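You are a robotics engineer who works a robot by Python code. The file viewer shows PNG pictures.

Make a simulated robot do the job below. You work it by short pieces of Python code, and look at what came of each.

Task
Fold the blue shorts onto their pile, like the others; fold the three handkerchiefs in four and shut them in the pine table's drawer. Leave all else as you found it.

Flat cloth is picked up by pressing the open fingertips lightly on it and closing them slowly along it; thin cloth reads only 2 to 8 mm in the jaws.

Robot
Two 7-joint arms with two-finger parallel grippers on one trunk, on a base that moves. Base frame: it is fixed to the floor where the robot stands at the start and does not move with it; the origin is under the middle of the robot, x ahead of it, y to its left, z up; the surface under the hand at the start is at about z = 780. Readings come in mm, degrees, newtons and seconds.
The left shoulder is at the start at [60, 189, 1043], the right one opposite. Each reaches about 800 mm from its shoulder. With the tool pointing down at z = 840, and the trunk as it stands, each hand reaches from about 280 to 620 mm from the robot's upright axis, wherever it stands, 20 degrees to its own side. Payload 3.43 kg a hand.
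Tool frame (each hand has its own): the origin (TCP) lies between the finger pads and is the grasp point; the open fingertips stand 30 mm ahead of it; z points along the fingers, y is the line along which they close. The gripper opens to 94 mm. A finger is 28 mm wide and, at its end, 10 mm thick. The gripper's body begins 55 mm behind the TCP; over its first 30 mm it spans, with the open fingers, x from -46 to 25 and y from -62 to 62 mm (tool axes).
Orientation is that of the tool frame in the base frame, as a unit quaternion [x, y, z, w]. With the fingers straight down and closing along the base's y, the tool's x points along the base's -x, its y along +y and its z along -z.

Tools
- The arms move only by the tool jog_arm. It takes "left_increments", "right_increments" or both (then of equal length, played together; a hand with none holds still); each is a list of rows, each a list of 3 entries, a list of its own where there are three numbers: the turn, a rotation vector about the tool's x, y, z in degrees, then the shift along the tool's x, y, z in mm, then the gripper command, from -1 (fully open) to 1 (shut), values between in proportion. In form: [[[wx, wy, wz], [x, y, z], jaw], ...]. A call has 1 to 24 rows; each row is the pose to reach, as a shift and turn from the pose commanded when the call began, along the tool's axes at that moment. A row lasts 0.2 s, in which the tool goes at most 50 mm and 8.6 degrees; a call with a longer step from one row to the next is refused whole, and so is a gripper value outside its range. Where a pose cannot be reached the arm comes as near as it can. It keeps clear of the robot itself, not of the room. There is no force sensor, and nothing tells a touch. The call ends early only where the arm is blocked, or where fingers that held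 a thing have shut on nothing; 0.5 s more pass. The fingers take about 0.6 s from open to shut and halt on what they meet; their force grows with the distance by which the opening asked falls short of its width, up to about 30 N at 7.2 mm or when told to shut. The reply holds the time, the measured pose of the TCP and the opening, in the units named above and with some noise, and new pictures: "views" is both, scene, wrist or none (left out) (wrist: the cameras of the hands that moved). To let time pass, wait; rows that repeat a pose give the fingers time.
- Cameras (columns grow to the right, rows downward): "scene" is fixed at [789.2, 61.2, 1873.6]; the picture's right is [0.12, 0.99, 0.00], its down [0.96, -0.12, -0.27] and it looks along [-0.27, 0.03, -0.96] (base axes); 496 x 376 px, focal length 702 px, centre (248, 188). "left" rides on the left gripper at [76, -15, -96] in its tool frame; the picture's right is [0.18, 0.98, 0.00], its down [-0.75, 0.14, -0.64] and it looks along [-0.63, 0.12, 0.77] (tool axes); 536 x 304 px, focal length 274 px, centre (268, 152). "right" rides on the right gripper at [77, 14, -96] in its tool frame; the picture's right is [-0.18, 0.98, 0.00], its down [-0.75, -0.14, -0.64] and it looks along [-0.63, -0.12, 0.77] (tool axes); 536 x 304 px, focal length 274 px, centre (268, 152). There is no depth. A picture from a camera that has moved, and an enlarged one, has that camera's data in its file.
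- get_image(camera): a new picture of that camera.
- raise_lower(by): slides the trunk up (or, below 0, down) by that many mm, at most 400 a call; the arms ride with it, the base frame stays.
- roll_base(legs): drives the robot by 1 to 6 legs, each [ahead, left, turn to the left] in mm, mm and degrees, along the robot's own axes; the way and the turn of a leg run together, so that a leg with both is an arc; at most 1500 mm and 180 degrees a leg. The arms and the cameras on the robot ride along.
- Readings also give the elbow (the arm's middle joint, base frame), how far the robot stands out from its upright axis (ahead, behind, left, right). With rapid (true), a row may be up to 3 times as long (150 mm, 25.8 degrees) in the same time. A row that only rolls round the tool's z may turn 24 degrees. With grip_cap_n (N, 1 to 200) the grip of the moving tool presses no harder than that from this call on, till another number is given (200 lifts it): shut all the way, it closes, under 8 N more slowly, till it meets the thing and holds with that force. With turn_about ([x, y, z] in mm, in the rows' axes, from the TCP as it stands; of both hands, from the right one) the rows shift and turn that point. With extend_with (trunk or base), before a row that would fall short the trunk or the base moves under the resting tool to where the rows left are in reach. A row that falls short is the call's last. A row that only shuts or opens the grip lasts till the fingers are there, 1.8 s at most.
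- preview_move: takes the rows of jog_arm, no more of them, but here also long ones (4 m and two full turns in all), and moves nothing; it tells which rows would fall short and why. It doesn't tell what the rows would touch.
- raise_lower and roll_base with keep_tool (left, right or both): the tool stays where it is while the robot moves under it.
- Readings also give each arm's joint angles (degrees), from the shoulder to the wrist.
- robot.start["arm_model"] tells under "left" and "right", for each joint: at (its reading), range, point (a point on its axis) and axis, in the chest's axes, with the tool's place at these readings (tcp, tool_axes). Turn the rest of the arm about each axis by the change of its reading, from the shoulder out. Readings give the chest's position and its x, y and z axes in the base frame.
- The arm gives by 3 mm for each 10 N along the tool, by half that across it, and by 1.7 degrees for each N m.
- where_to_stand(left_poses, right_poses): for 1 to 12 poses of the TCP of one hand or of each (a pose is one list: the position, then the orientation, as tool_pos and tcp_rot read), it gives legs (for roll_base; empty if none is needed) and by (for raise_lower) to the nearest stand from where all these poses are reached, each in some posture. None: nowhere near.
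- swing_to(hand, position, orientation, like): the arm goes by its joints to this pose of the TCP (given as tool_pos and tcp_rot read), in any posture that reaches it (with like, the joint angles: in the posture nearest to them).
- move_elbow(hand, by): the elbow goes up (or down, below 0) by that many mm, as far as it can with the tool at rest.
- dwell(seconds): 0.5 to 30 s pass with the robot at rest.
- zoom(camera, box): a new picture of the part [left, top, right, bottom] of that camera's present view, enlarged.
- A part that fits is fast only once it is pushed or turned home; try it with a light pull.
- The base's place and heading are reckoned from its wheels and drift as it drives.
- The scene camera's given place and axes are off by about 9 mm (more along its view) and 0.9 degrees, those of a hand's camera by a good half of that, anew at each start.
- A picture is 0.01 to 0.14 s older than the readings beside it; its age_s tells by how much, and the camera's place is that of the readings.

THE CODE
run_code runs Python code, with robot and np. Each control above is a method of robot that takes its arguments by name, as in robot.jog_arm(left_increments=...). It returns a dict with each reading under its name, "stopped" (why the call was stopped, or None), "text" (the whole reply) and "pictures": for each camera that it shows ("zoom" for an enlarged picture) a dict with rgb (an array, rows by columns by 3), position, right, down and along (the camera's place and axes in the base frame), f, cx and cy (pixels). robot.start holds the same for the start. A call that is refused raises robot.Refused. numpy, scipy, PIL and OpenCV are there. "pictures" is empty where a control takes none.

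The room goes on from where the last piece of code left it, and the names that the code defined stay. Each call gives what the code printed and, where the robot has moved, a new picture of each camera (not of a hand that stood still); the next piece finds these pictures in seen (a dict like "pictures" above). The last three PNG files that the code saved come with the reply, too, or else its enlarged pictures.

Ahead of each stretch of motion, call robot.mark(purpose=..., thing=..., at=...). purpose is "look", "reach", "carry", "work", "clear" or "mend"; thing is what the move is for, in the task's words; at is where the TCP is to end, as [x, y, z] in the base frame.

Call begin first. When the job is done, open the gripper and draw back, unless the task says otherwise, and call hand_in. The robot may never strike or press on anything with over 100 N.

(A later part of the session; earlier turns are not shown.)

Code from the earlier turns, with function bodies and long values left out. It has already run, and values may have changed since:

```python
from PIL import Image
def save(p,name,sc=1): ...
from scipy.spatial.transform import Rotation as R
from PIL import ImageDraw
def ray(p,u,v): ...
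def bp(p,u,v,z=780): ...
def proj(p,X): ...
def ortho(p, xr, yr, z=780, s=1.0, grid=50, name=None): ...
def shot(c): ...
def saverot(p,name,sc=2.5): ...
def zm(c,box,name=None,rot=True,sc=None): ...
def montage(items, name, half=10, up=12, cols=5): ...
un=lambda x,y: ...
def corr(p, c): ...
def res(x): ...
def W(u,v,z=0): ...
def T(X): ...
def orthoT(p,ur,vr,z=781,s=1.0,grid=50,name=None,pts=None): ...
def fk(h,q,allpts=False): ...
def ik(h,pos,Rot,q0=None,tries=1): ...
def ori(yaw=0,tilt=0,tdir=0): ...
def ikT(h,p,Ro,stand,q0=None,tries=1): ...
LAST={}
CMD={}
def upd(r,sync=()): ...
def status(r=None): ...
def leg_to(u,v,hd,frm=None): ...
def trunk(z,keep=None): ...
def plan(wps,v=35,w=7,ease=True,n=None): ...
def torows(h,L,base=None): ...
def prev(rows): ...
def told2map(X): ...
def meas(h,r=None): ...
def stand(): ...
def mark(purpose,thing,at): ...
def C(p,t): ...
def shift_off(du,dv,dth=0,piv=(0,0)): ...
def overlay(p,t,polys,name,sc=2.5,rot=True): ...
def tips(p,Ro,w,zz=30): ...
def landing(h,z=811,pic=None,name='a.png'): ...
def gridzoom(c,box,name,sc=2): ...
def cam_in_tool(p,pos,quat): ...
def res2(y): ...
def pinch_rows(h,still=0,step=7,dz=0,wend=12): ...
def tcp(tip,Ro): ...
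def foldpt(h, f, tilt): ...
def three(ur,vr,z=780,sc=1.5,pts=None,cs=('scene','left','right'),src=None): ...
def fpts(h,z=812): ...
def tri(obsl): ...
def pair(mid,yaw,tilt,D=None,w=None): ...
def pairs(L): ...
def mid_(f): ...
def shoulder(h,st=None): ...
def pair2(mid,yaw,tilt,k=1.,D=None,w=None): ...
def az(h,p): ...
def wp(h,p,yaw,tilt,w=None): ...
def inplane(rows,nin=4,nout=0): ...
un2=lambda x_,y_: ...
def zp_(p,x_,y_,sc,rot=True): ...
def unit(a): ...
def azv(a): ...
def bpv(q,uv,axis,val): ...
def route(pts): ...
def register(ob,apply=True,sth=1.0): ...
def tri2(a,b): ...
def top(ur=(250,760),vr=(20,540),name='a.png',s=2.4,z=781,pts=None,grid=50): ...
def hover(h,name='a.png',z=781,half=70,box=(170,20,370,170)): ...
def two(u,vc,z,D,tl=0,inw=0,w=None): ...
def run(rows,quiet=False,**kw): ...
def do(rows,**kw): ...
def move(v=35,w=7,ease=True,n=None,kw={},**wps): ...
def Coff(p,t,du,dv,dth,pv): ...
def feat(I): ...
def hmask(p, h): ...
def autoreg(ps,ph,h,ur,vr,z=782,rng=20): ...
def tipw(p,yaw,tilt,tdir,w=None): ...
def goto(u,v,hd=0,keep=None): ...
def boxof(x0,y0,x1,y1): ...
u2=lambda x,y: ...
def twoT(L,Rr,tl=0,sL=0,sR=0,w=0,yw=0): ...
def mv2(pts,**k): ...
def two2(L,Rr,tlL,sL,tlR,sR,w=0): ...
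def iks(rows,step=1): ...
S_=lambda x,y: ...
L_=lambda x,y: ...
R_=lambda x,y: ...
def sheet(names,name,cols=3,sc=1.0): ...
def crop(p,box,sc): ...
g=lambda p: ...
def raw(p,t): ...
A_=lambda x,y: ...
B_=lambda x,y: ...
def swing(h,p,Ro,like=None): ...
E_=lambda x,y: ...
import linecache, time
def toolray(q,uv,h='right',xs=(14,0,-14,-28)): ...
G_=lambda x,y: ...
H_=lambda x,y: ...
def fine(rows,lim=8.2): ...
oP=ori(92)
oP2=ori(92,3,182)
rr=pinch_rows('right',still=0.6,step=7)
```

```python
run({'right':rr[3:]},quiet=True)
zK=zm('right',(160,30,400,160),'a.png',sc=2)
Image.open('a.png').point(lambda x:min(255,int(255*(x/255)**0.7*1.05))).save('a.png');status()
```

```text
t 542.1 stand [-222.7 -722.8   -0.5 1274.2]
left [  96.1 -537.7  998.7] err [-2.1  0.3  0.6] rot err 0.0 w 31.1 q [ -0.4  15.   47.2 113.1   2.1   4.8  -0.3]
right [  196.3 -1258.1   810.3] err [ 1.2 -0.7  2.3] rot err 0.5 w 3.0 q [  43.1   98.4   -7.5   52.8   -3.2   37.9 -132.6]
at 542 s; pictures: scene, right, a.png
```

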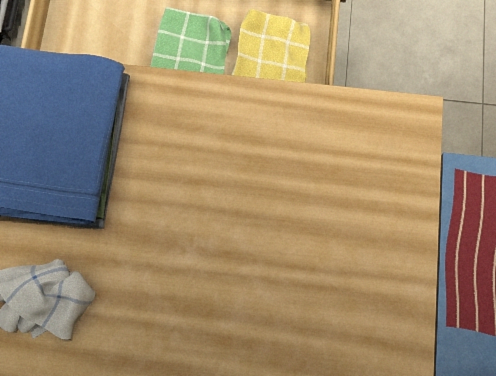

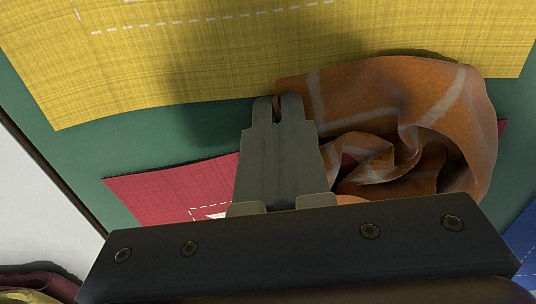

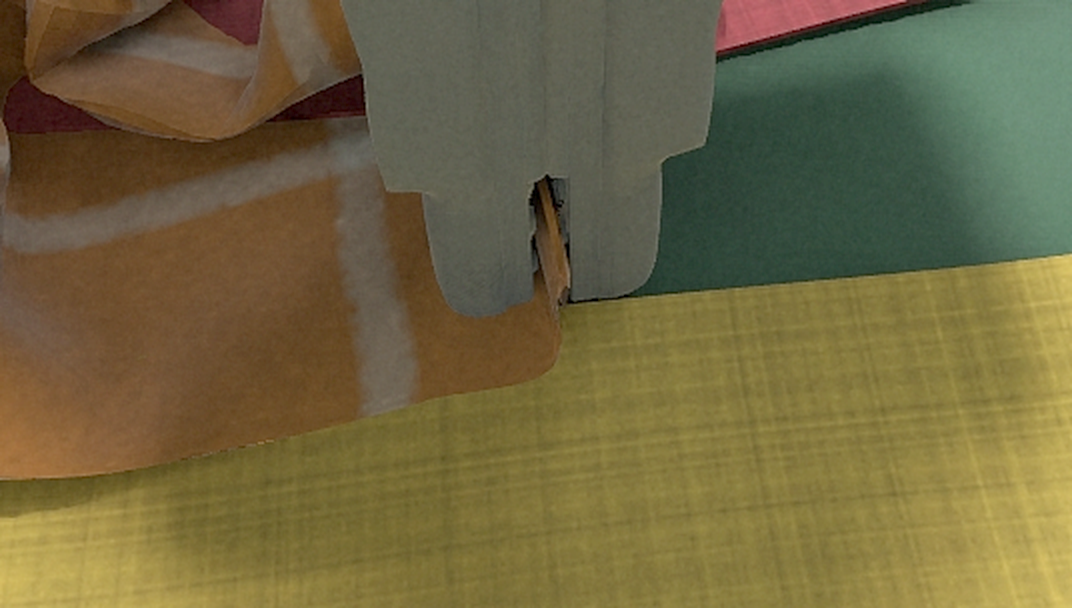

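```python
wr=[((192,-1252,880),ori(92),0),((175,-1200,1040),ori(92,4,-50),0),((170,-1130,1190),ori(92,15,-45),0)]
rows=plan({'right':wr},[18,30,35],7);iks(rows,3)
mark('carry','orange handkerchief',wr[-1][0])
do(rows)
oK=shot('right');saverot(oK,'a.png',2)
oKL=shot('left');saverot(oKL,'b.png',2)
```

```text
right [  43.   98.   -7.   53.   -3.   38. -133.] 0.0
right [  43.   85.   -5.   68.   -1.   32. -135.] 0.0
right [  42.   69.   -3.   85.   -1.   28. -134.] 0.0
right [  40.   52.   -3.  101.   -2.   27. -131.] 0.0
right [  36.   34.   -4.  115.   -4.   25. -124.] 0.0
right [  31.   23.   -7.  122.   -8.   28. -117.] 0.0
16 rows: every row is in reach
t 546.5 stand [-222.7 -722.8   -0.5 1274.2]
left [  96.2 -537.4  998.6] err [-1.9  0.5  0.5] rot err 0.0 w 31.1 q [ -0.4  15.1  47.2 113.    2.1   4.8  -0.3]
right [  168.4 -1129.6  1190.7] err [-1.6  0.4  0.7] rot err 0.4 w 3.0 q [  31.6   19.4   -1.9  119.8   -7.    28.3 -117.9]
at 547 s; pictures: scene, right, a.png, b.png
```

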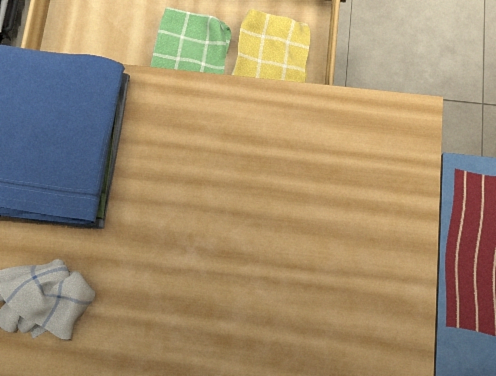

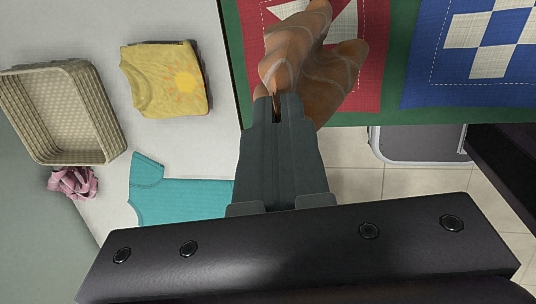

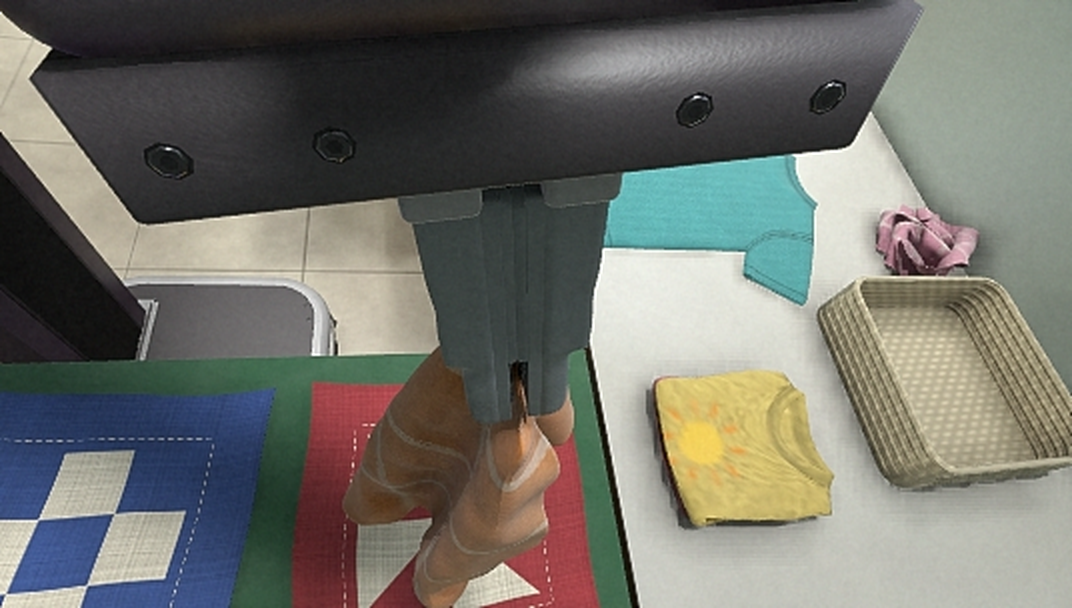

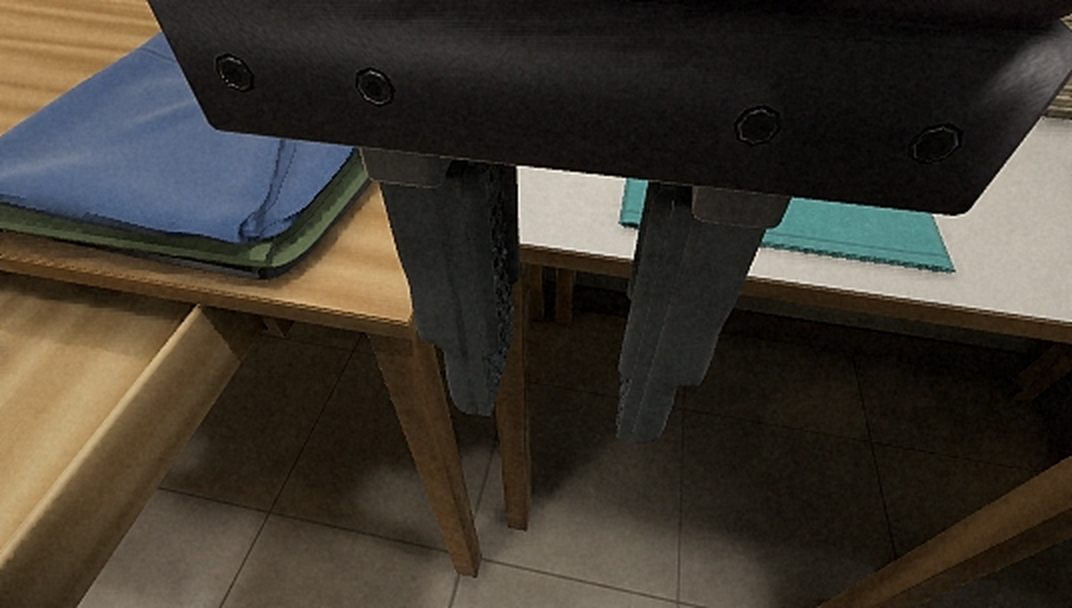

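```python
ks=sorted([k for k in linecache.cache if k.startswith('code') and k[4:].isdigit()],key=lambda k:int(k[4:]))
st=stand()
oB=ori(-103,40,-103)
wr=[((205,-930,1225),ori(92,15,-25),0),((215,-770,1235),ori(92,15,-5),0)]
wl=[((140,-520,1020),ori(-50,18,-103),40),((185,-520,1050),oB,44)]
rows=plan({'left':wl,'right':wr},[32,28],7.5);iks(rows,4);r=prev(rows)
```

```text
left [  1.  12.  52. 108.  10.   8. -13.] 0.0
left [ 10.   3.  66.  92.  28.  24. -65.] 0.0
left [ 16.   7.  67.  81.  30.  39. -97.] 0.0
left [  20.   12.   67.   70.   36.   53. -129.] 0.0
left [  21.   48.    7.  103.   41.   55. -158.] 0.0
right [  29.   19.   -2.  120.   -8.   29. -115.] 0.0
right [ 11.  14.  -3. 123. -10.  32. -95.] 0.0
right [ -5.  13.  -3. 122. -12.  35. -79.] 0.0
right [-17.  16.  -4. 118. -12.  38. -67.] 0.0
right [-25.  19.  -5. 114. -11.  40. -60.] 0.0
17 rows: every row is in reach
at 549 s; pictures: scene
```

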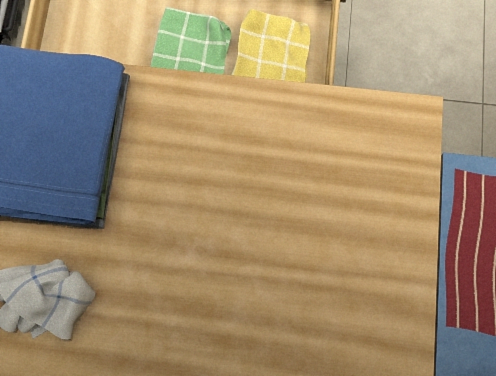

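```python
oB=ori(-95,32,-98)
wl=[((135,-525,1000),ori(-50,15,-98),40),((175,-520,1000),oB,44)]
rows=plan({'left':wl,'right':wr},[32,28],7.5);iks(rows,5)
mark('carry','orange handkerchief',(420,170,1235))
do(rows)
r=route([(-35,190,0)])
pR=shot('right');pL=shot('left');saverot(pR,'a.png',2);saverot(pL,'b.png',2)
```

```text
left [  1.  13.  52. 109.  10.   7. -13.] 0.0
left [ 10.   3.  71.  87.  29.  25. -75.] 0.0
left [  17.    9.   75.   70.   36.   41. -120.] 0.0
left [  20.   17.   73.   60.   37.   52. -143.] 0.0
right [  29.   19.   -2.  120.   -8.   29. -115.] 0.0
right [  6.  13.  -3. 123. -11.  33. -90.] 0.0
right [-15.  15.  -4. 119. -12.  38. -70.] 0.0
right [-25.  19.  -5. 114. -11.  40. -60.] 0.0
15 rows: every row is in reach
t 553.2 stand [-222.7 -722.8   -0.5 1274.4]
left [ 172.6 -519.3 1000.5] err [-2.4  0.7  0.5] rot err 0.1 w 44.0 q [  19.6   16.5   72.6   61.9   37.2   51.4 -143.6]
right [ 215.2 -770.5 1236.2] err [ 0.2 -0.5  1.2] rot err 0.5 w 3.0 q [-24.5  16.   -1.8 113.5 -11.8  39.3 -59.3]
t 558.7 stand [ -34.2  214.4   -0.1 1274.4]
left [ 362.2  416.8 1000.8] err [0. 0. 0.] rot err 0.0 w 44.0 q [  19.6   16.4   72.6   61.9   37.2   51.4 -143.5]
right [ 405.7  166.  1236.5] err [0. 0. 0.] rot err 0.0 w 3.0 q [-24.6  16.   -1.8 113.5 -11.8  39.3 -59.3]
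at 559 s; pictures: scene, right, left, a.png, b.png
```

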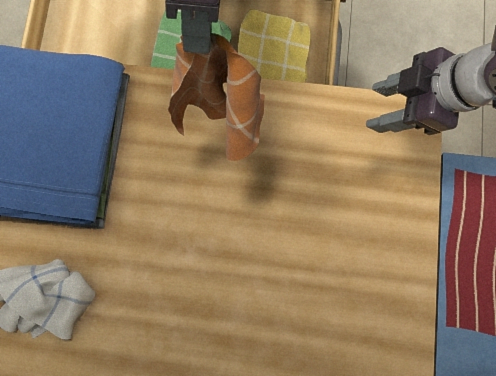

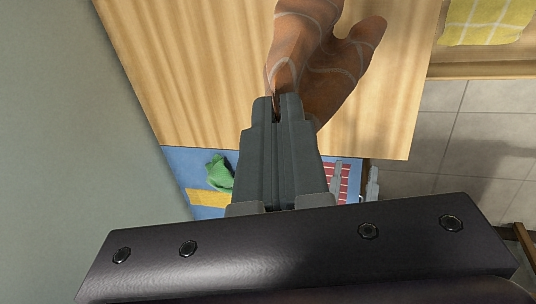

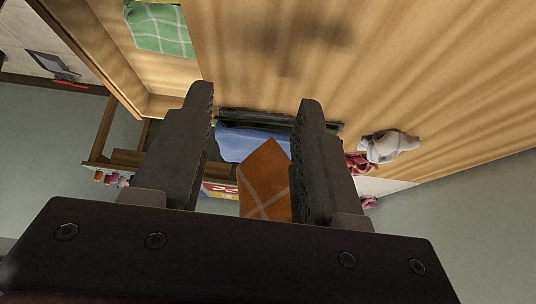

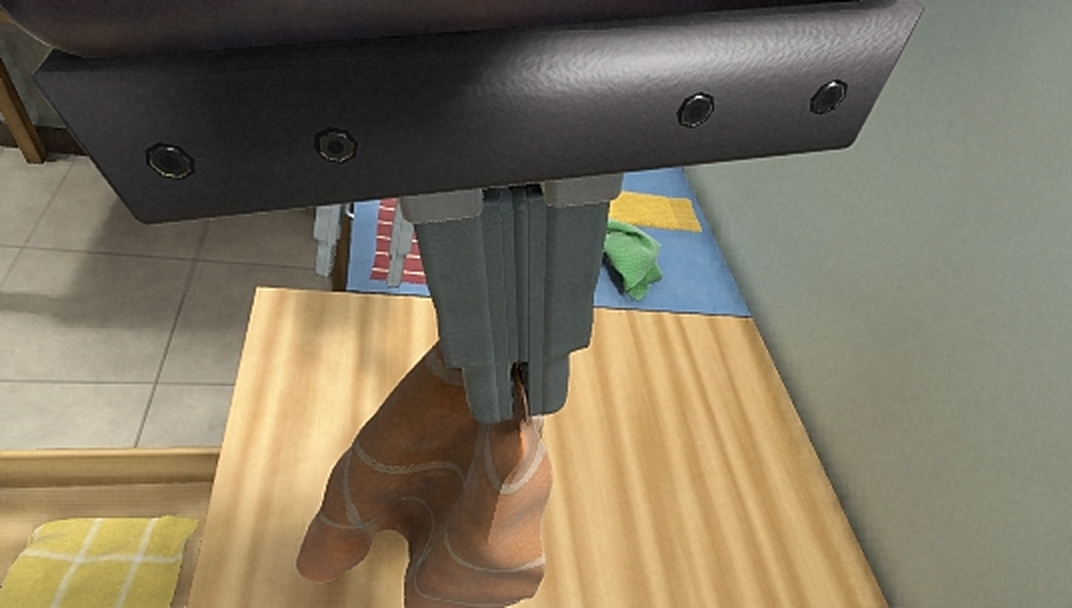

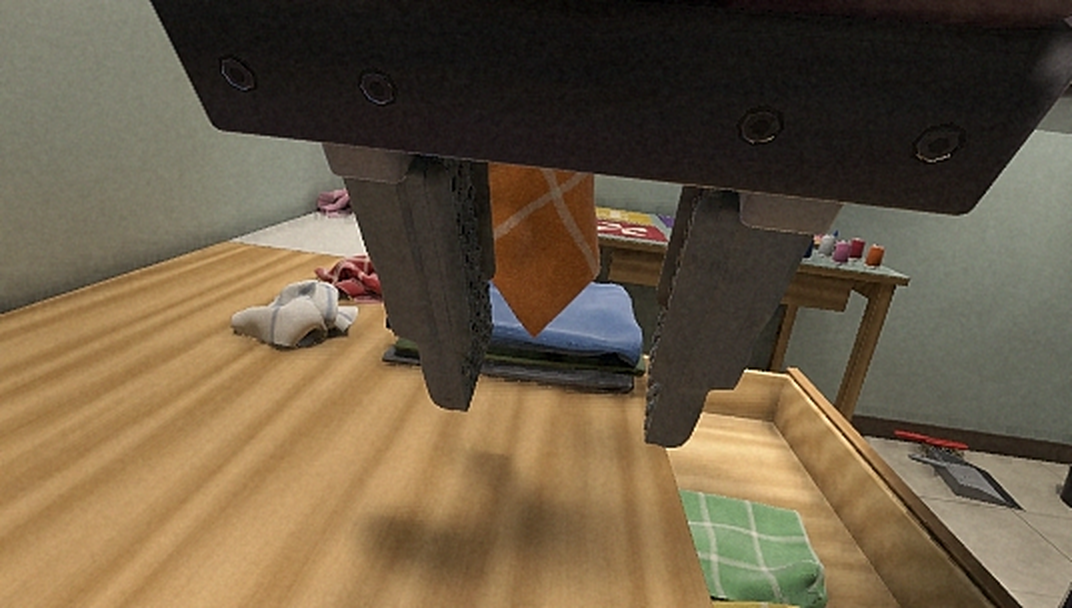

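```python
q=C(pR,'right')
print('front-left corner',T(bp(q,*u2(256,287),779)),'front edge',T(bp(q,*u2(188,605),779)),'left edge',T(bp(q,*u2(750,318),779)),'far',T(bp(q,*u2(890,605),779)))
ql=C(pL,'left')
print('L front edge',T(bp(ql,*u2(713,605),779)),T(bp(ql,*u2(667,450),779)),'pile corner',T(bp(ql,*u2(383,360),781)))
pS=shot('scene');qs=C(pS,'scene')
print('scene corner',T(bp(qs,442.5,97.3,779)))
zs=zm('scene',(140,0,300,180),'a.png',rot=True,sc=2.2)
zr=zm('right',(240,0,420,150),'b.png',sc=2)
zl=zm('left',(225,125,310,230),'c.png',sc=2)
```

```text
front-left corner [247.3 537.7 779. ] front edge [250.5 202.3 779. ] left edge [939.6 539.3 779. ] far [950.3 140.9 779. ]
L front edge [241.6 260.7 779. ] [241.6  87.3 779. ] pile corner [537.5  -7.9 781. ]
scene corner [260.  520.8 779. ]
at 563 s; pictures: a.png, b.png, c.png
```

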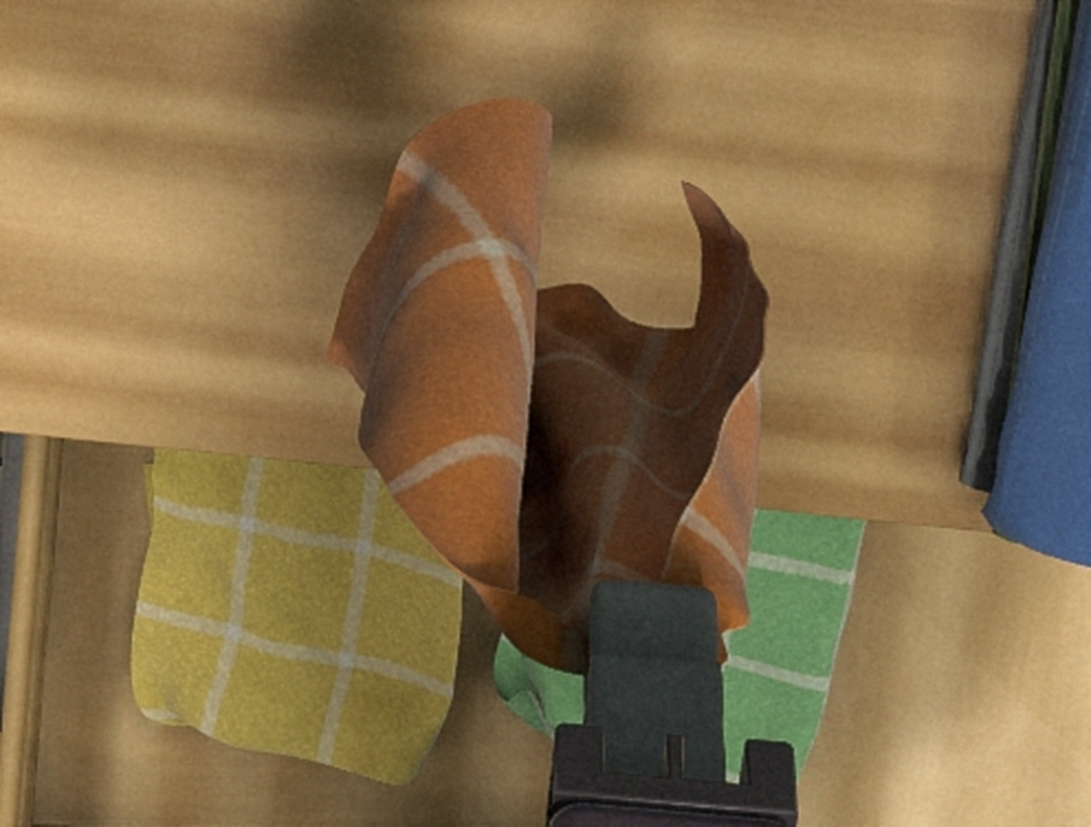

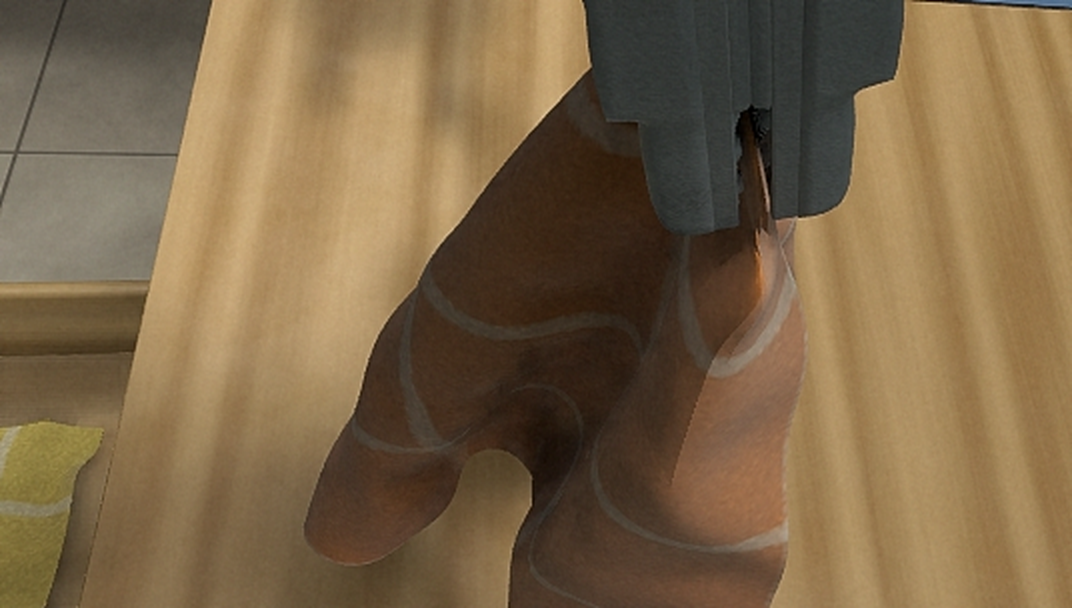

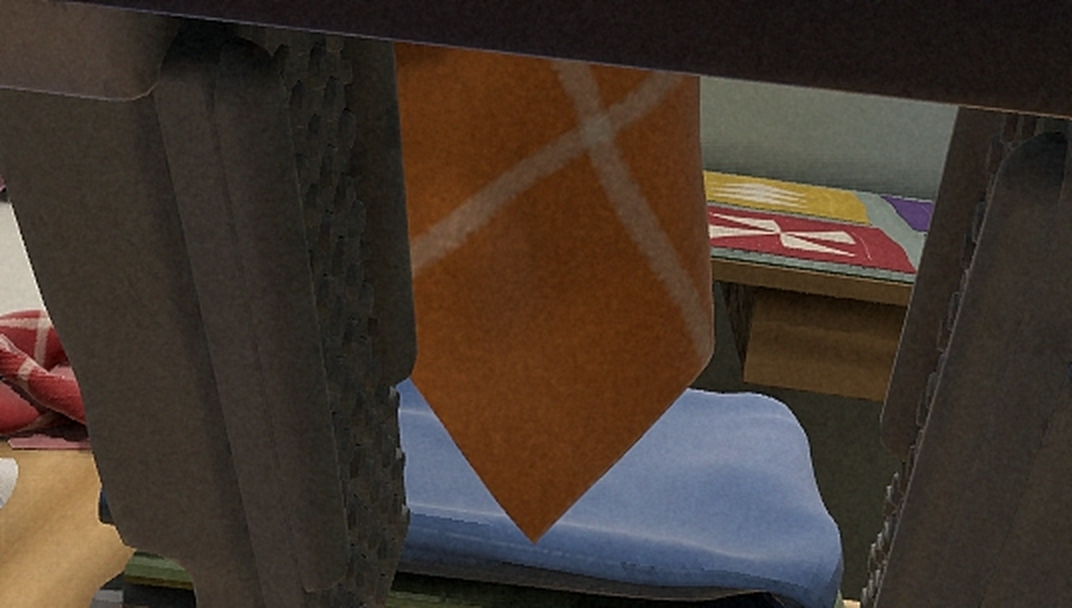

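```python
zs2=zm('scene',(350,60,440,150),'a.png',rot=True,sc=2.0)
def showtips(p,t,h,name,sc,rot=True):
    im=Image.open(name).convert('RGB');d=ImageDraw.Draw(im);q=C(p,t);Hh,Ww=p['rgb'].shape[:2]
    for hh in h:
        pp,Ro=meas(hh)
        for tt in tips(pp,Ro,LAST[hh+'_grip_width']):
            uv=np.array([proj(q,W(*a))[0] for a in tt]);xy=[((Ww-a)*sc,(Hh-b)*sc) if rot else (a*sc,b*sc) for a,b in uv];d.line(xy,fill=(255,0,255),width=1)
    im.save(name)
shift_off(15,-7,0)
showtips(zs2,'scene',['left'],'a.png',2.0)
zs=zm('scene',(140,0,300,180),'b.png',rot=True,sc=2.2);showtips(zs,'scene',['right'],'b.png',2.2)
qs=C(zs,'scene');ql=C(zl,'left');qr=C(zr,'right')
S_=lambda x,y:(qs,zp_(zs,x,y,2.2));L_=lambda x,y:(ql,zp_(zl,x,y,2));R_=lambda x,y:(qr,zp_(zr,x,y,2))
for a in[(328,357),(500,100),(683,182),(590,285)]:print(a,tri([S_(*a),L_(535,542)]))
```

```text
(328, 357) (array([377.2, 228.9, 931.5]), [array([ 0.7, 15.1]), array([-25.2,   7.1])])
(500, 100) (array([415.6, 177.1, 897.1]), [array([ -0.8, -41.6]), array([ 61.3, -11.8])])
(683, 182) (array([403. , 114.4, 878.1]), [array([ -0.8, -21.3]), array([27.1, -6.1])])
(590, 285) (array([387.3, 144.8, 895.7]), [array([0.1, 1.2]), array([-1.6,  0.4])])
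at 563 s; pictures: a.png, b.png
```

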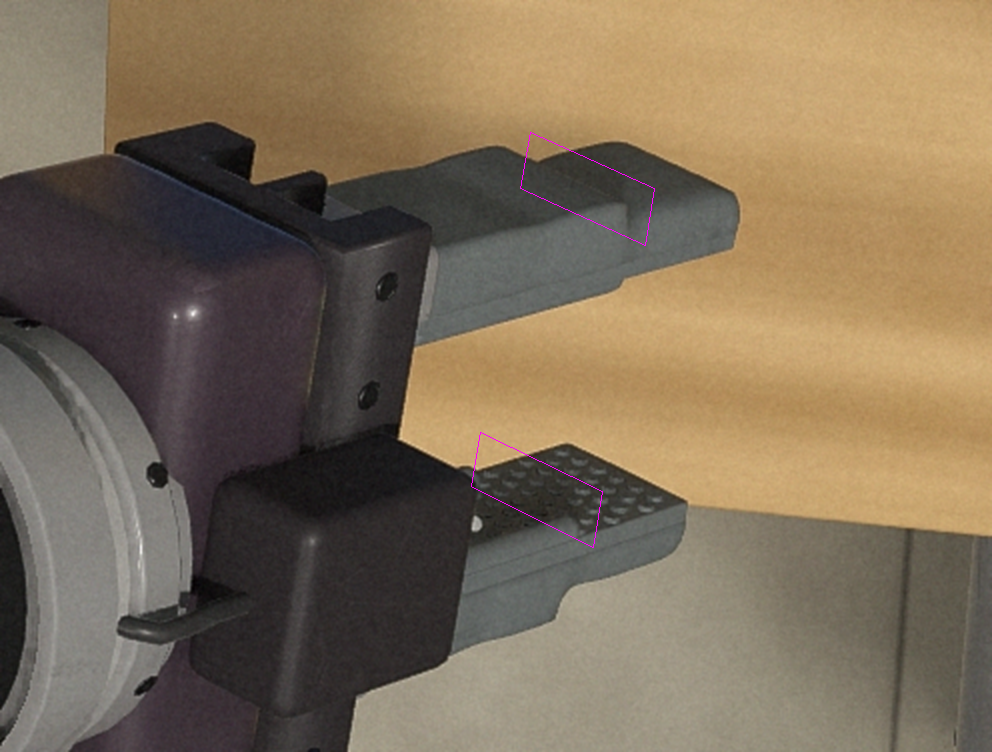

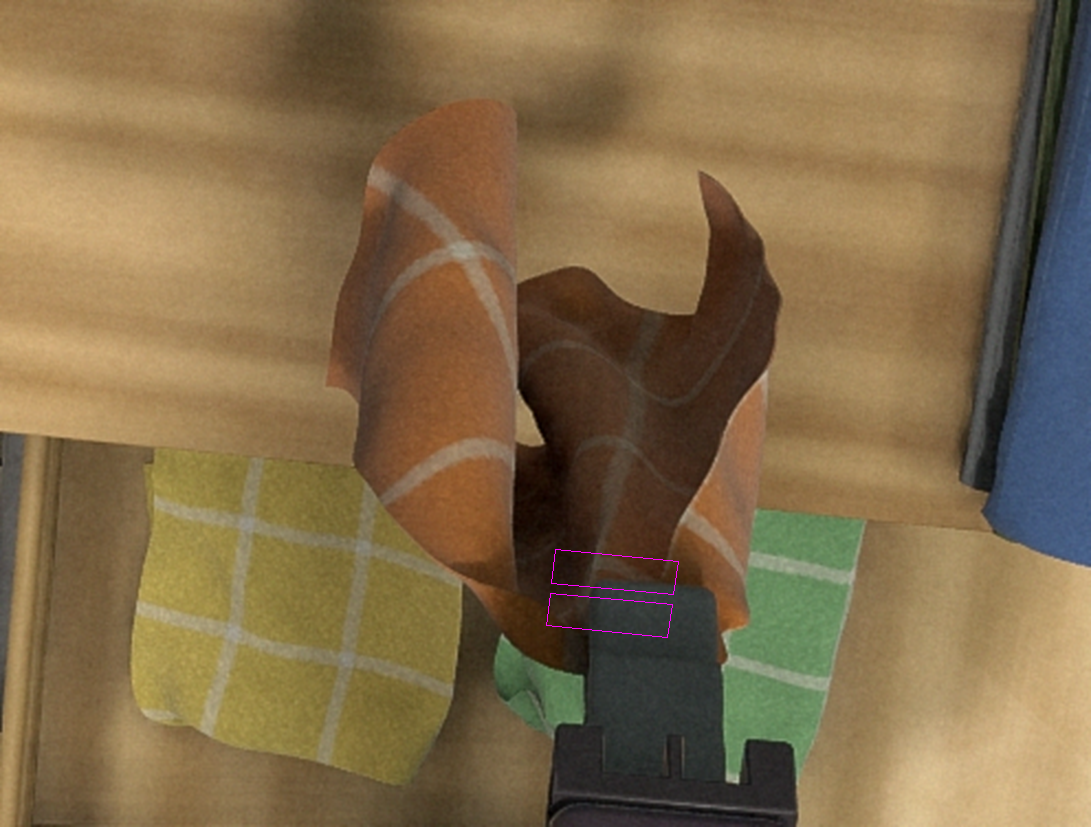

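```python
shift_off(-4,-13,-0.5,(400,290))
robot.dwell(seconds=2.0)
zs=zm('scene',(150,20,290,175),'a.png',rot=True,sc=2.2);showtips(zs,'scene',['right'],'a.png',2.2)
zl=zm('left',(225,125,310,230),'b.png',sc=2)
zr=zm('right',(240,0,420,150),'c.png',sc=2)
status()
```

```text
t 558.7 stand [ -23.9  198.1   -0.6 1274.4]
left [ 374.2  397.  1000.8] err [0. 0. 0.] rot err 0.0 w 44.0 q [  19.6   16.4   72.6   61.9   37.2   51.4 -143.5]
right [ 415.6  145.8 1236.5] err [ 0. -0.  0.] rot err 0.0 w 3.0 q [-24.6  16.   -1.8 113.5 -11.8  39.3 -59.3]
at 565 s; pictures: scene, a.png, b.png, c.png
```

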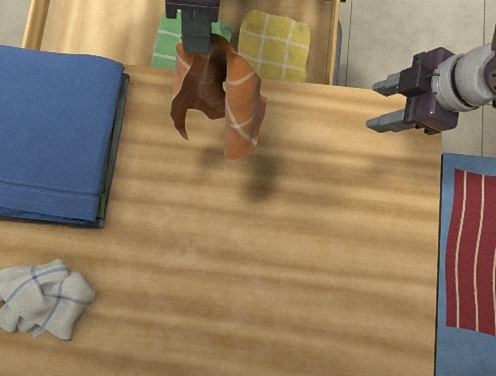

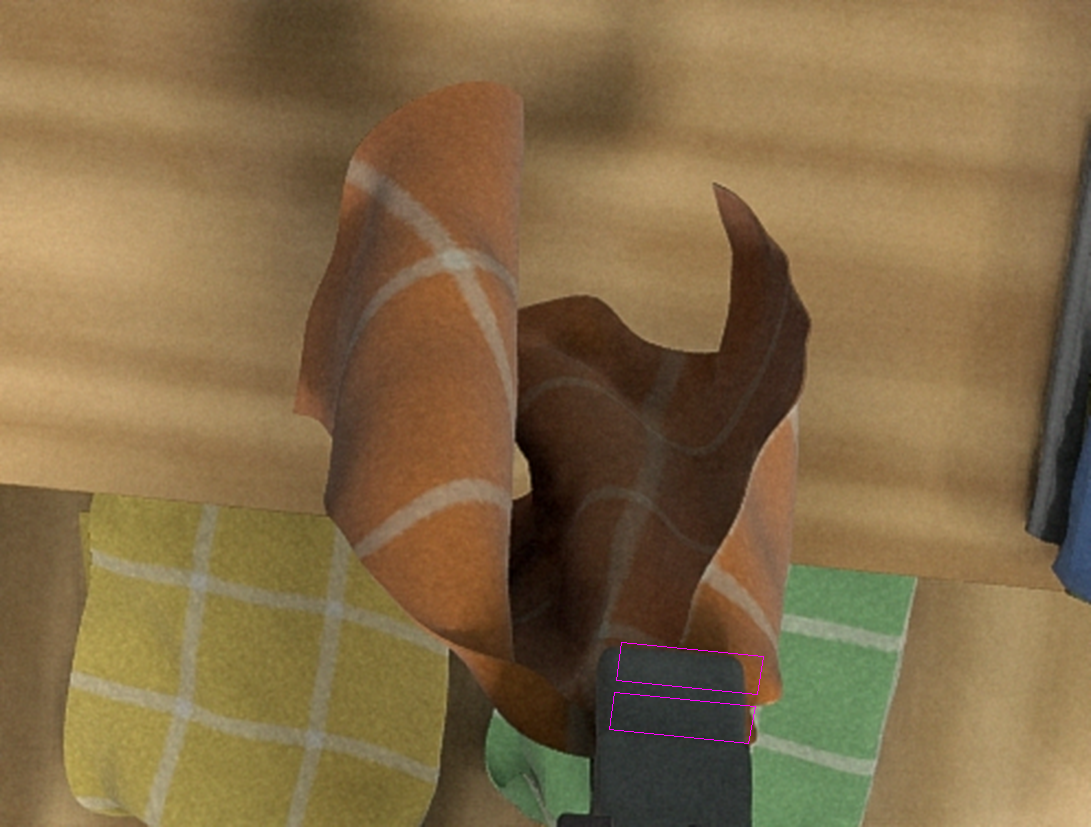

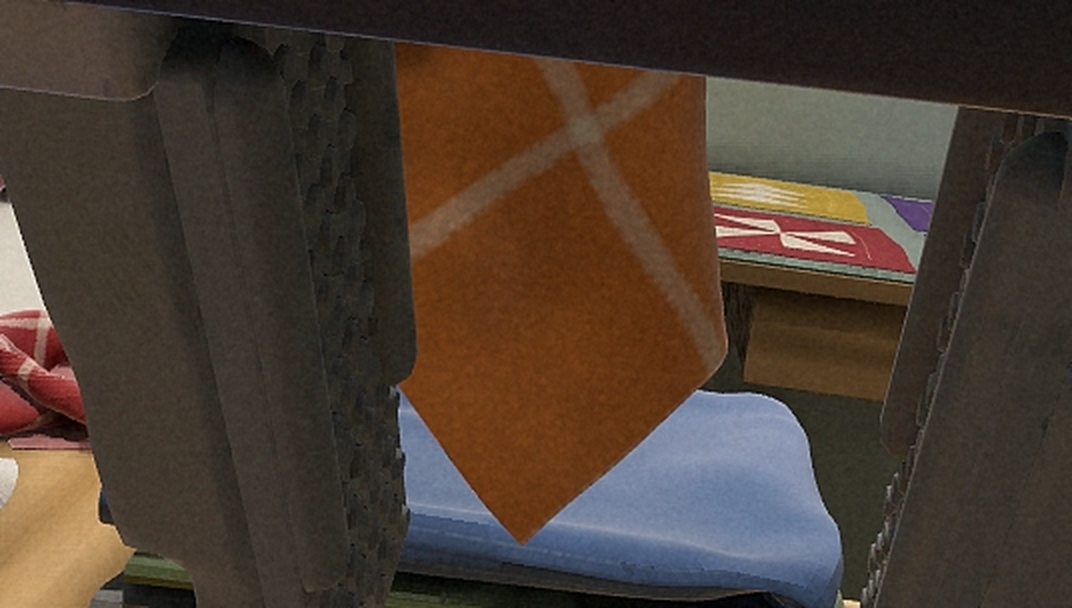

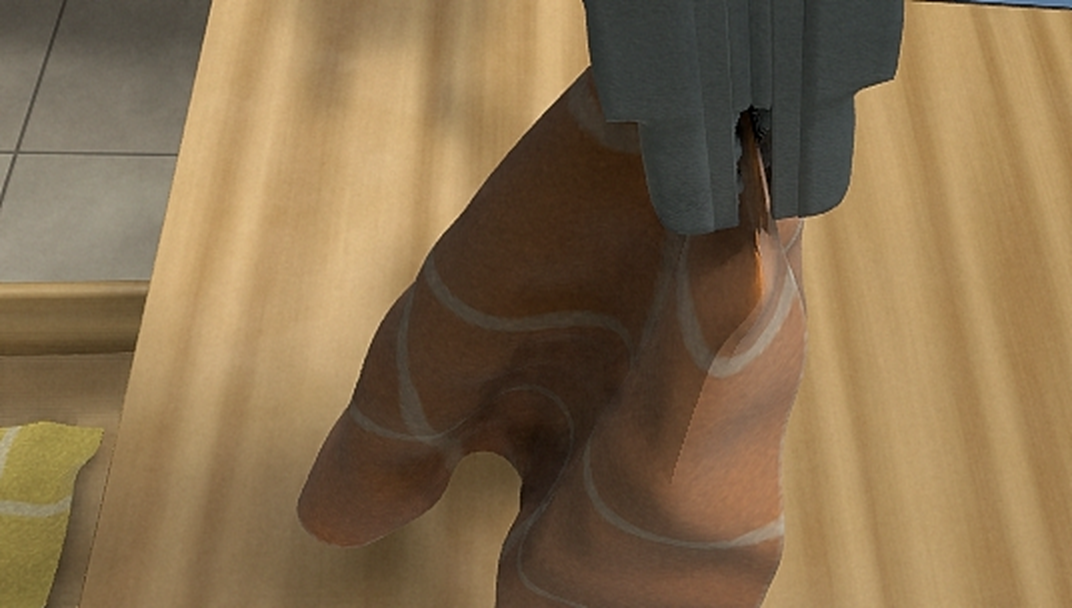

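```python
qs=C(zs,'scene');ql=C(zl,'left');qr=C(zr,'right')
for a in[(295,412),(490,83),(714,183),(590,296)]:print(a,tri([S_(*a),L_(524,545)]))
for a in[(452,262),(650,420)]:print('cross',a,tri([S_(*a),L_(583,130)]))
for a in[(352,165),(360,550),(330,440)]:print('line end',a,tri([S_(*a),L_(722,360)]))
def rayz(o,zs_):return [np.round(T(bp(o[0],*o[1],z))).tolist() for z in zs_]
print('left tip ray',rayz(L_(524,545),(960,930,900,870)))
for a in[(295,412),(490,83),(714,183),(590,296),(452,262),(352,165),(360,550),(327,505)]:print(a,rayz(S_(*a),(1150,1080,1000,940,880)))
print('right cam lobe',rayz(R_(310,535),(1080,1040,1000,960,920)))
pR=shot('right');saverot(pR,'a.png',2.5)
```

```text
(295, 412) (array([373.4, 227.9, 935.7]), [array([ 0.9, 19.8]), array([-29.5,   8.6])])
(490, 83) (array([415.5, 177.9, 900.3]), [array([ -1., -53.]), array([ 69.6, -13.5])])
(714, 183) (array([402.2, 111.9, 879.9]), [array([ -1. , -28.1]), array([31.5, -7.1])])
(590, 296) (array([387.4, 146.8, 898.9]), [array([-0.2, -3.7]), array([ 4.5, -1.2])])
cross (452, 262) (array([406.5, 190.1, 997.8]), [array([  2.5, -42.4]), array([ 57., -13.])])
cross (650, 420) (array([389.8, 136.2, 998.6]), [array([ 0.4, -9.3]), array([10.6, -2.9])])
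line end (352, 165) (array([393.5, 219.1, 956. ]), [array([  9.5, -75.1]), array([113.2, -19.9])])
line end (360, 550) (array([344.7, 205.2, 969.4]), [array([-1.1, 11. ]), array([-15.5,   4.4])])
line end (330, 440) (array([358.5, 216.2, 966.4]), [array([  1.4, -13.1]), array([19.3, -4.9])])
left tip ray [[383.0, 306.0, 960.0], [384.0, 227.0, 930.0], [385.0, 147.0, 900.0], [386.0, 68.0, 870.0]]
(295, 412) [[450.0, 228.0, 1150.0], [421.0, 227.0, 1080.0], [388.0, 227.0, 1000.0], [363.0, 226.0, 940.0], [338.0, 226.0, 880.0]]
(490, 83) [[527.0, 196.0, 1150.0], [505.0, 192.0, 1080.0], [480.0, 188.0, 1000.0], [462.0, 185.0, 940.0], [443.0, 182.0, 880.0]]
(714, 183) [[511.0, 147.0, 1150.0], [487.0, 139.0, 1080.0], [461.0, 129.0, 1000.0], [441.0, 122.0, 940.0], [421.0, 115.0, 880.0]]
(590, 296) [[483.0, 169.0, 1150.0], [457.0, 163.0, 1080.0], [427.0, 156.0, 1000.0], [405.0, 151.0, 940.0], [383.0, 146.0, 880.0]]
(452, 262) [[487.0, 199.0, 1150.0], [462.0, 195.0, 1080.0], [432.0, 192.0, 1000.0], [410.0, 189.0, 940.0], [388.0, 186.0, 880.0]]
(352, 165) [[506.0, 222.0, 1150.0], [482.0, 221.0, 1080.0], [455.0, 219.0, 1000.0], [435.0, 218.0, 940.0], [414.0, 217.0, 880.0]]
(360, 550) [[420.0, 211.0, 1150.0], [388.0, 209.0, 1080.0], [352.0, 206.0, 1000.0], [324.0, 204.0, 940.0], [297.0, 202.0, 880.0]]
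(327, 505) [[430.0, 219.0, 1150.0], [399.0, 217.0, 1080.0], [363.0, 216.0, 1000.0], [337.0, 215.0, 940.0], [310.0, 213.0, 880.0]]
right cam lobe [[365.0, 129.0, 1080.0], [362.0, 139.0, 1040.0], [359.0, 148.0, 1000.0], [356.0, 158.0, 960.0], [353.0, 167.0, 920.0]]
at 565 s; pictures: a.png
```

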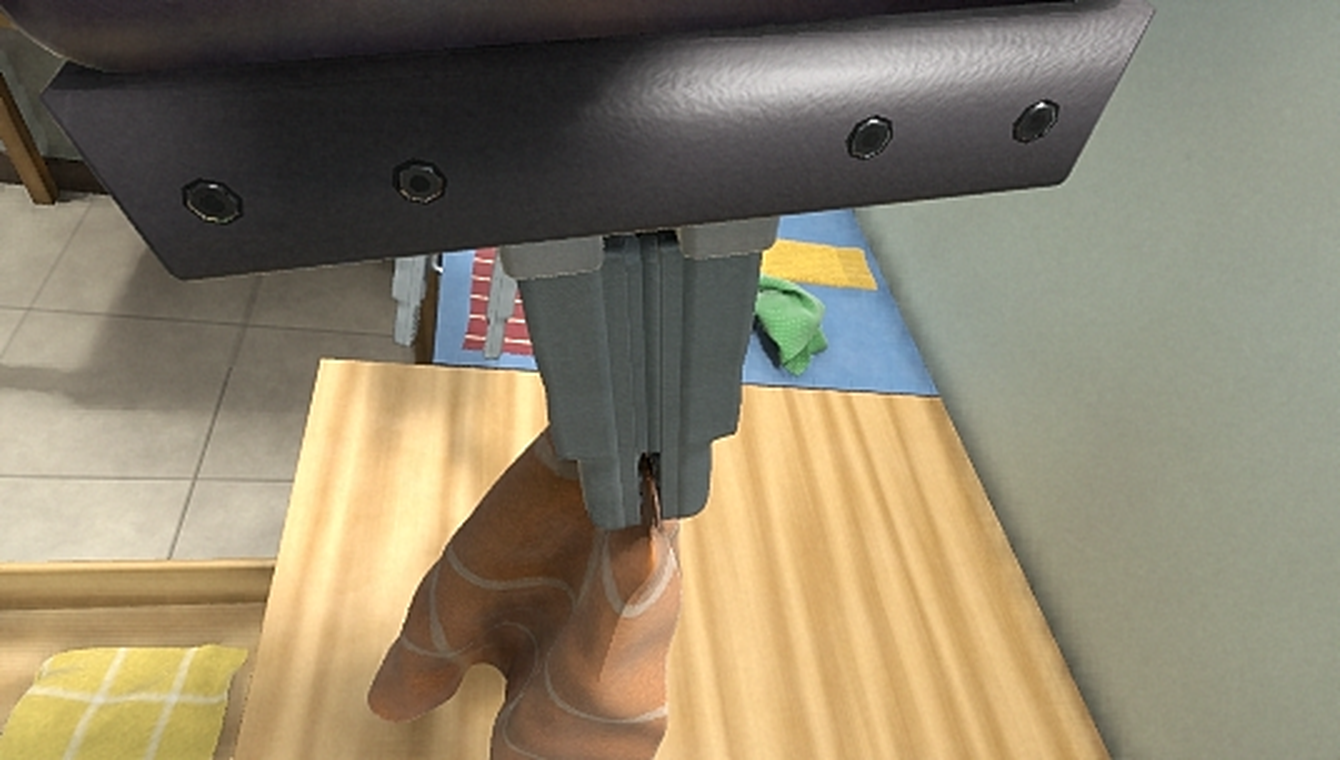

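```python
st=stand();print(st,shoulder('left'))
pr,Rr_=CMD['right'];tipR=pr+30*Rr_[:,2];print(tipR)
off=np.array([382,227,985.])-tipR
for rot,tipH in[(-90,(400,100,1165)),(-75,(410,100,1165)),(-60,(410,100,1165)),(-45,(420,110,1165)),(0,(440,140,1165))]:
    Rz=R.from_euler('z',rot,degrees=True).as_matrix();c=np.array(tipH)+Rz@off
    Rh=ori(92+rot,15,-5)
    print(rot,'corner',c,'holder',np.round(ikT('right',tcp(tipH,Rh),Rh,st,q0=LAST['right_joint angles'])[0]))
    for tilt in(35,45):
        o=ori(rot,tilt,rot);q,e=ikT('left',tcp(c,o),o,st,q0=LAST['left_joint angles']);q2,e2=ikT('left',tcp(c,o)-70*o[:,2],o,st,q0=q);print('   ',tilt,np.round(q),round(e),np.round(q2),round(e2))
```

```text
[ -23.9  198.1   -0.6 1274.4] [ 38.  386.5   0. ]
[ 423.5  145.  1207.6]
-90 corner [482.  141.5 942.4] holder [-18.  12.   5. 121. -12.  28.  26.]
    35 [ -13.   45.   55.   42.   55.   43. -119.] 0 [  -8.   33.   56.   50.   51.   47. -119.] 0
    45 [  -9.   48.   57.   39.   66.   50. -131.] 0 [  -3.   37.   59.   46.   61.   54. -131.] 0
-75 corner [478.5 161.3 942.4] holder [-18.  14.   4. 119. -12.  29.  10.]
    35 [ -13.   35.   66.   47.   67.   33. -120.] 0 [  -7.   21.   67.   58.   62.   37. -119.] 0
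    45 [  -9.   36.   72.   42.   80.   41. -135.] 0 [  -2.   22.   74.   52.   74.   45. -135.] 0
-60 corner [460.3 177.  942.4] holder [-18.  14.   4. 120. -12.  29.  -5.]
    35 [ -14.   21.   82.   48.   83.   24. -122.] 0 [  -9.    4.   82.   63.   78.   27. -121.] 0
    45 [ -10.   20.   91.   41.   99.   33. -140.] 0 [  -3.    2.   93.   57.   93.   36. -140.] 0
-45 corner [448.6 197.3 942.4] holder [-19.  17.   3. 117. -12.  30. -19.]
    35 [ -16.   10.   95.   48.  103.   16. -128.] 0 [ -12.   -9.   92.   69.   99.   18. -127.] 0
    45 [ -13.   12.   95.   53.  131.   29. -158.] 0 [  -7.   -7.   95.   74.  126.   32. -159.] 0
0 corner [398.5 222.  942.4] holder [-22.  22.   1. 111. -12.  33. -61.]
    35 [-35.   2.  95.  64.  62. -22. -30.] 0 [-41. -13.  88.  86.  69. -24. -32.] 0
    45 [-40.   7.  95.  67.  49. -37. -12.] 0 [-48.  -9.  91.  88.  57. -39. -12.] 0
at 565 s; pictures: none, as the robot has not moved
```

```python
rot=-80;tipH=np.array([380,110,1167.])
Rz=R.from_euler('z',rot,degrees=True).as_matrix();c=tipH+Rz@off;print(c)
Rh=ori(92+rot,8,-5);oB=ori(-82,38,-82)
pre=tcp(c,oB)+np.array([-10,70,28.])
rows=plan({'left':[(pre,oB,46)],'right':[(tcp(tipH,Rh),Rh,0)]},25,5.5);iks(rows,5)
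mark('reach','orange handkerchief, second corner',tcp(c,oB))
do(rows);robot.dwell(seconds=2.0)
pL=shot('left');saverot(pL,'a.png',2.5)
zs=zm('scene',(140,0,360,200),'b.png',rot=True,sc=2.2);showtips(zs,'scene',['right','left'],'b.png',2.2)
```

```text
[453.5 165.1 944.4]
left [  19.   18.   72.   61.   38.   52. -143.] 0.0
left [  12.   19.   73.   59.   46.   49. -139.] 0.0
left [   6.   20.   73.   57.   54.   46. -136.] 0.0
left [  -0.   23.   72.   54.   62.   44. -133.] 0.0
left [  -0.   23.   72.   54.   62.   43. -133.] 0.0
right [-24.  17.  -2. 113. -12.  40. -57.] 0.0
right [-23.  16.  -1. 115. -11.  39. -33.] 0.0
right [-22.  15.   1. 117.  -9.  38. -10.] 0.0
right [-19.  14.   2. 120.  -6.  37.   9.] 0.0
right [-19.  14.   2. 120.  -5.  37.  11.] 0.0
17 rows: every row is in reach
t 568.9 stand [ -23.9  198.1   -0.6 1274.5]
left [441.1 252.1 996.6] err [ 0.1 -1.3  0.5] rot err 0.3 w 47.0 q [  -0.6   21.6   73.    55.1   62.3   43.2 -132.8]
right [ 376.1  109.4 1196.2] err [ 0.2 -1.  -0.5] rot err 0.1 w 3.0 q [-19.5  12.7   3.8 119.8  -5.6  36.4  11.2]
at 571 s; pictures: scene, right, left, a.png, b.png
```

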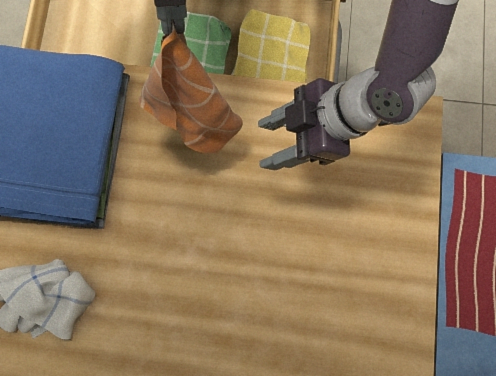

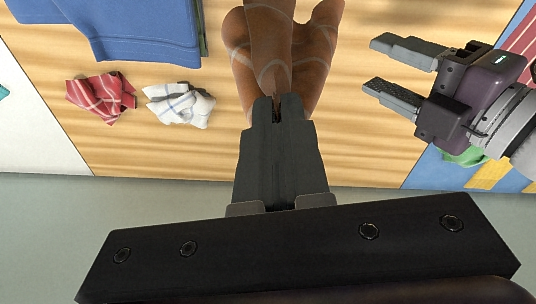

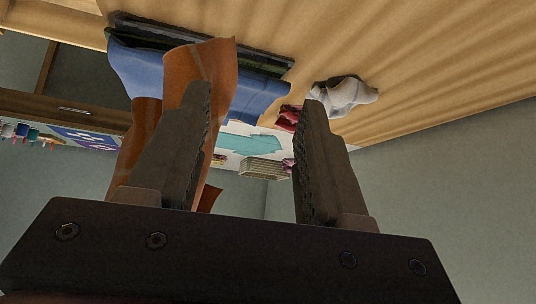

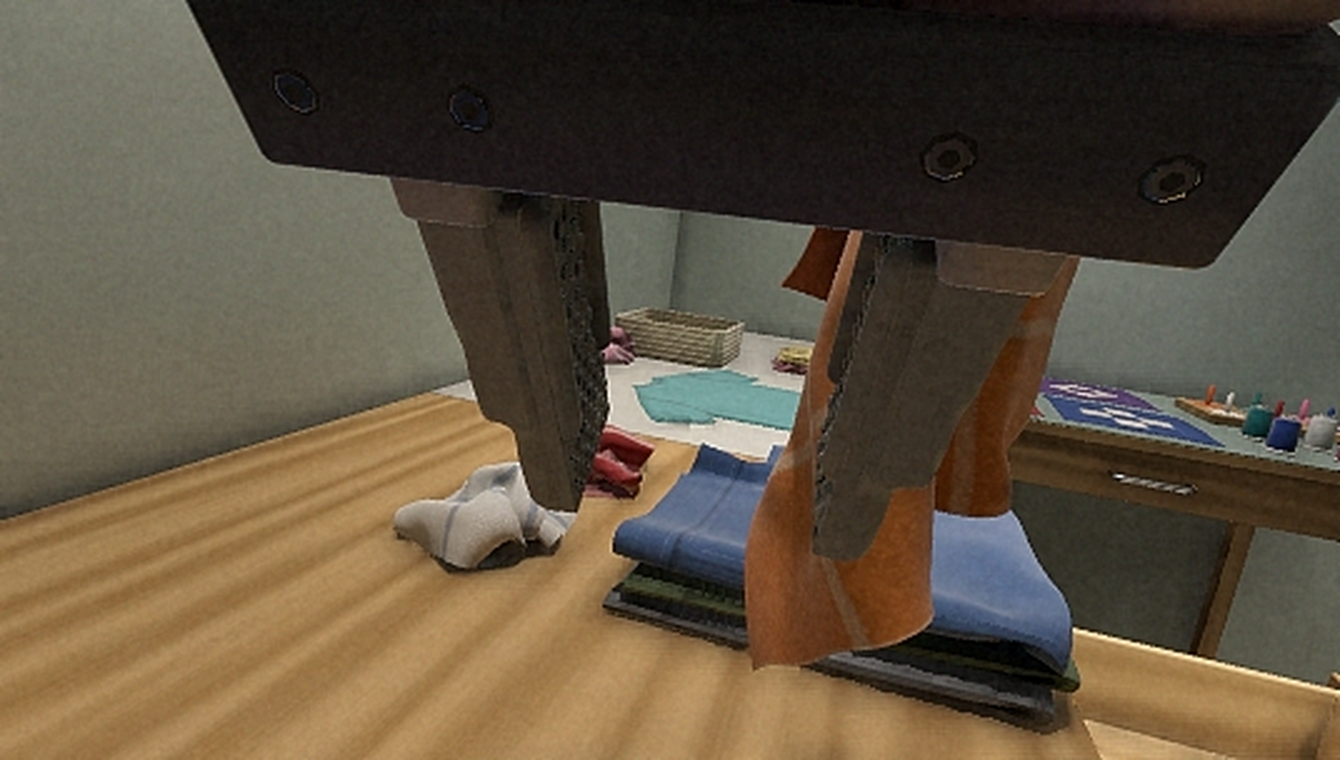

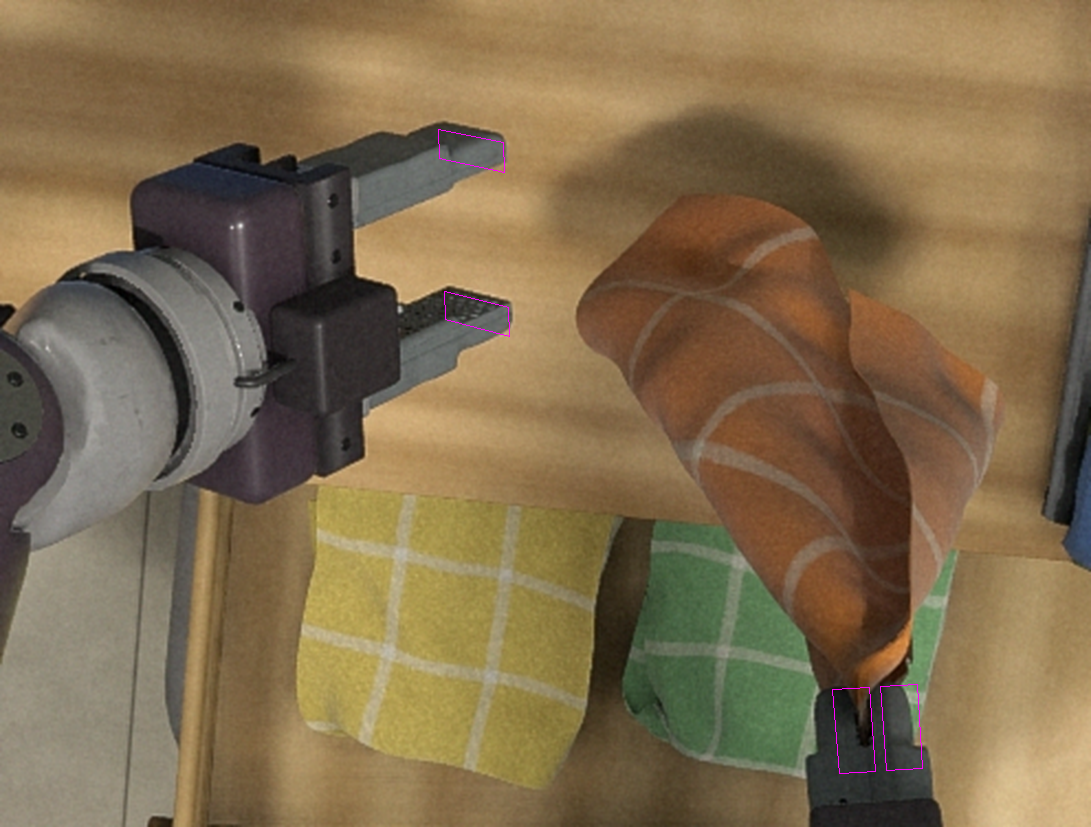

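```python
zs=zm('scene',(125,20,265,170),'a.png',rot=True,sc=2.2)
pL=shot('left');saverot(pL,'b.png',2.5)
pR=shot('right');saverot(pR,'c.png',2.5)
qs=C(zs,'scene');ql=C(pL,'left');qr=C(pR,'right')
```

```text
at 571 s; pictures: a.png, b.png, c.png
```

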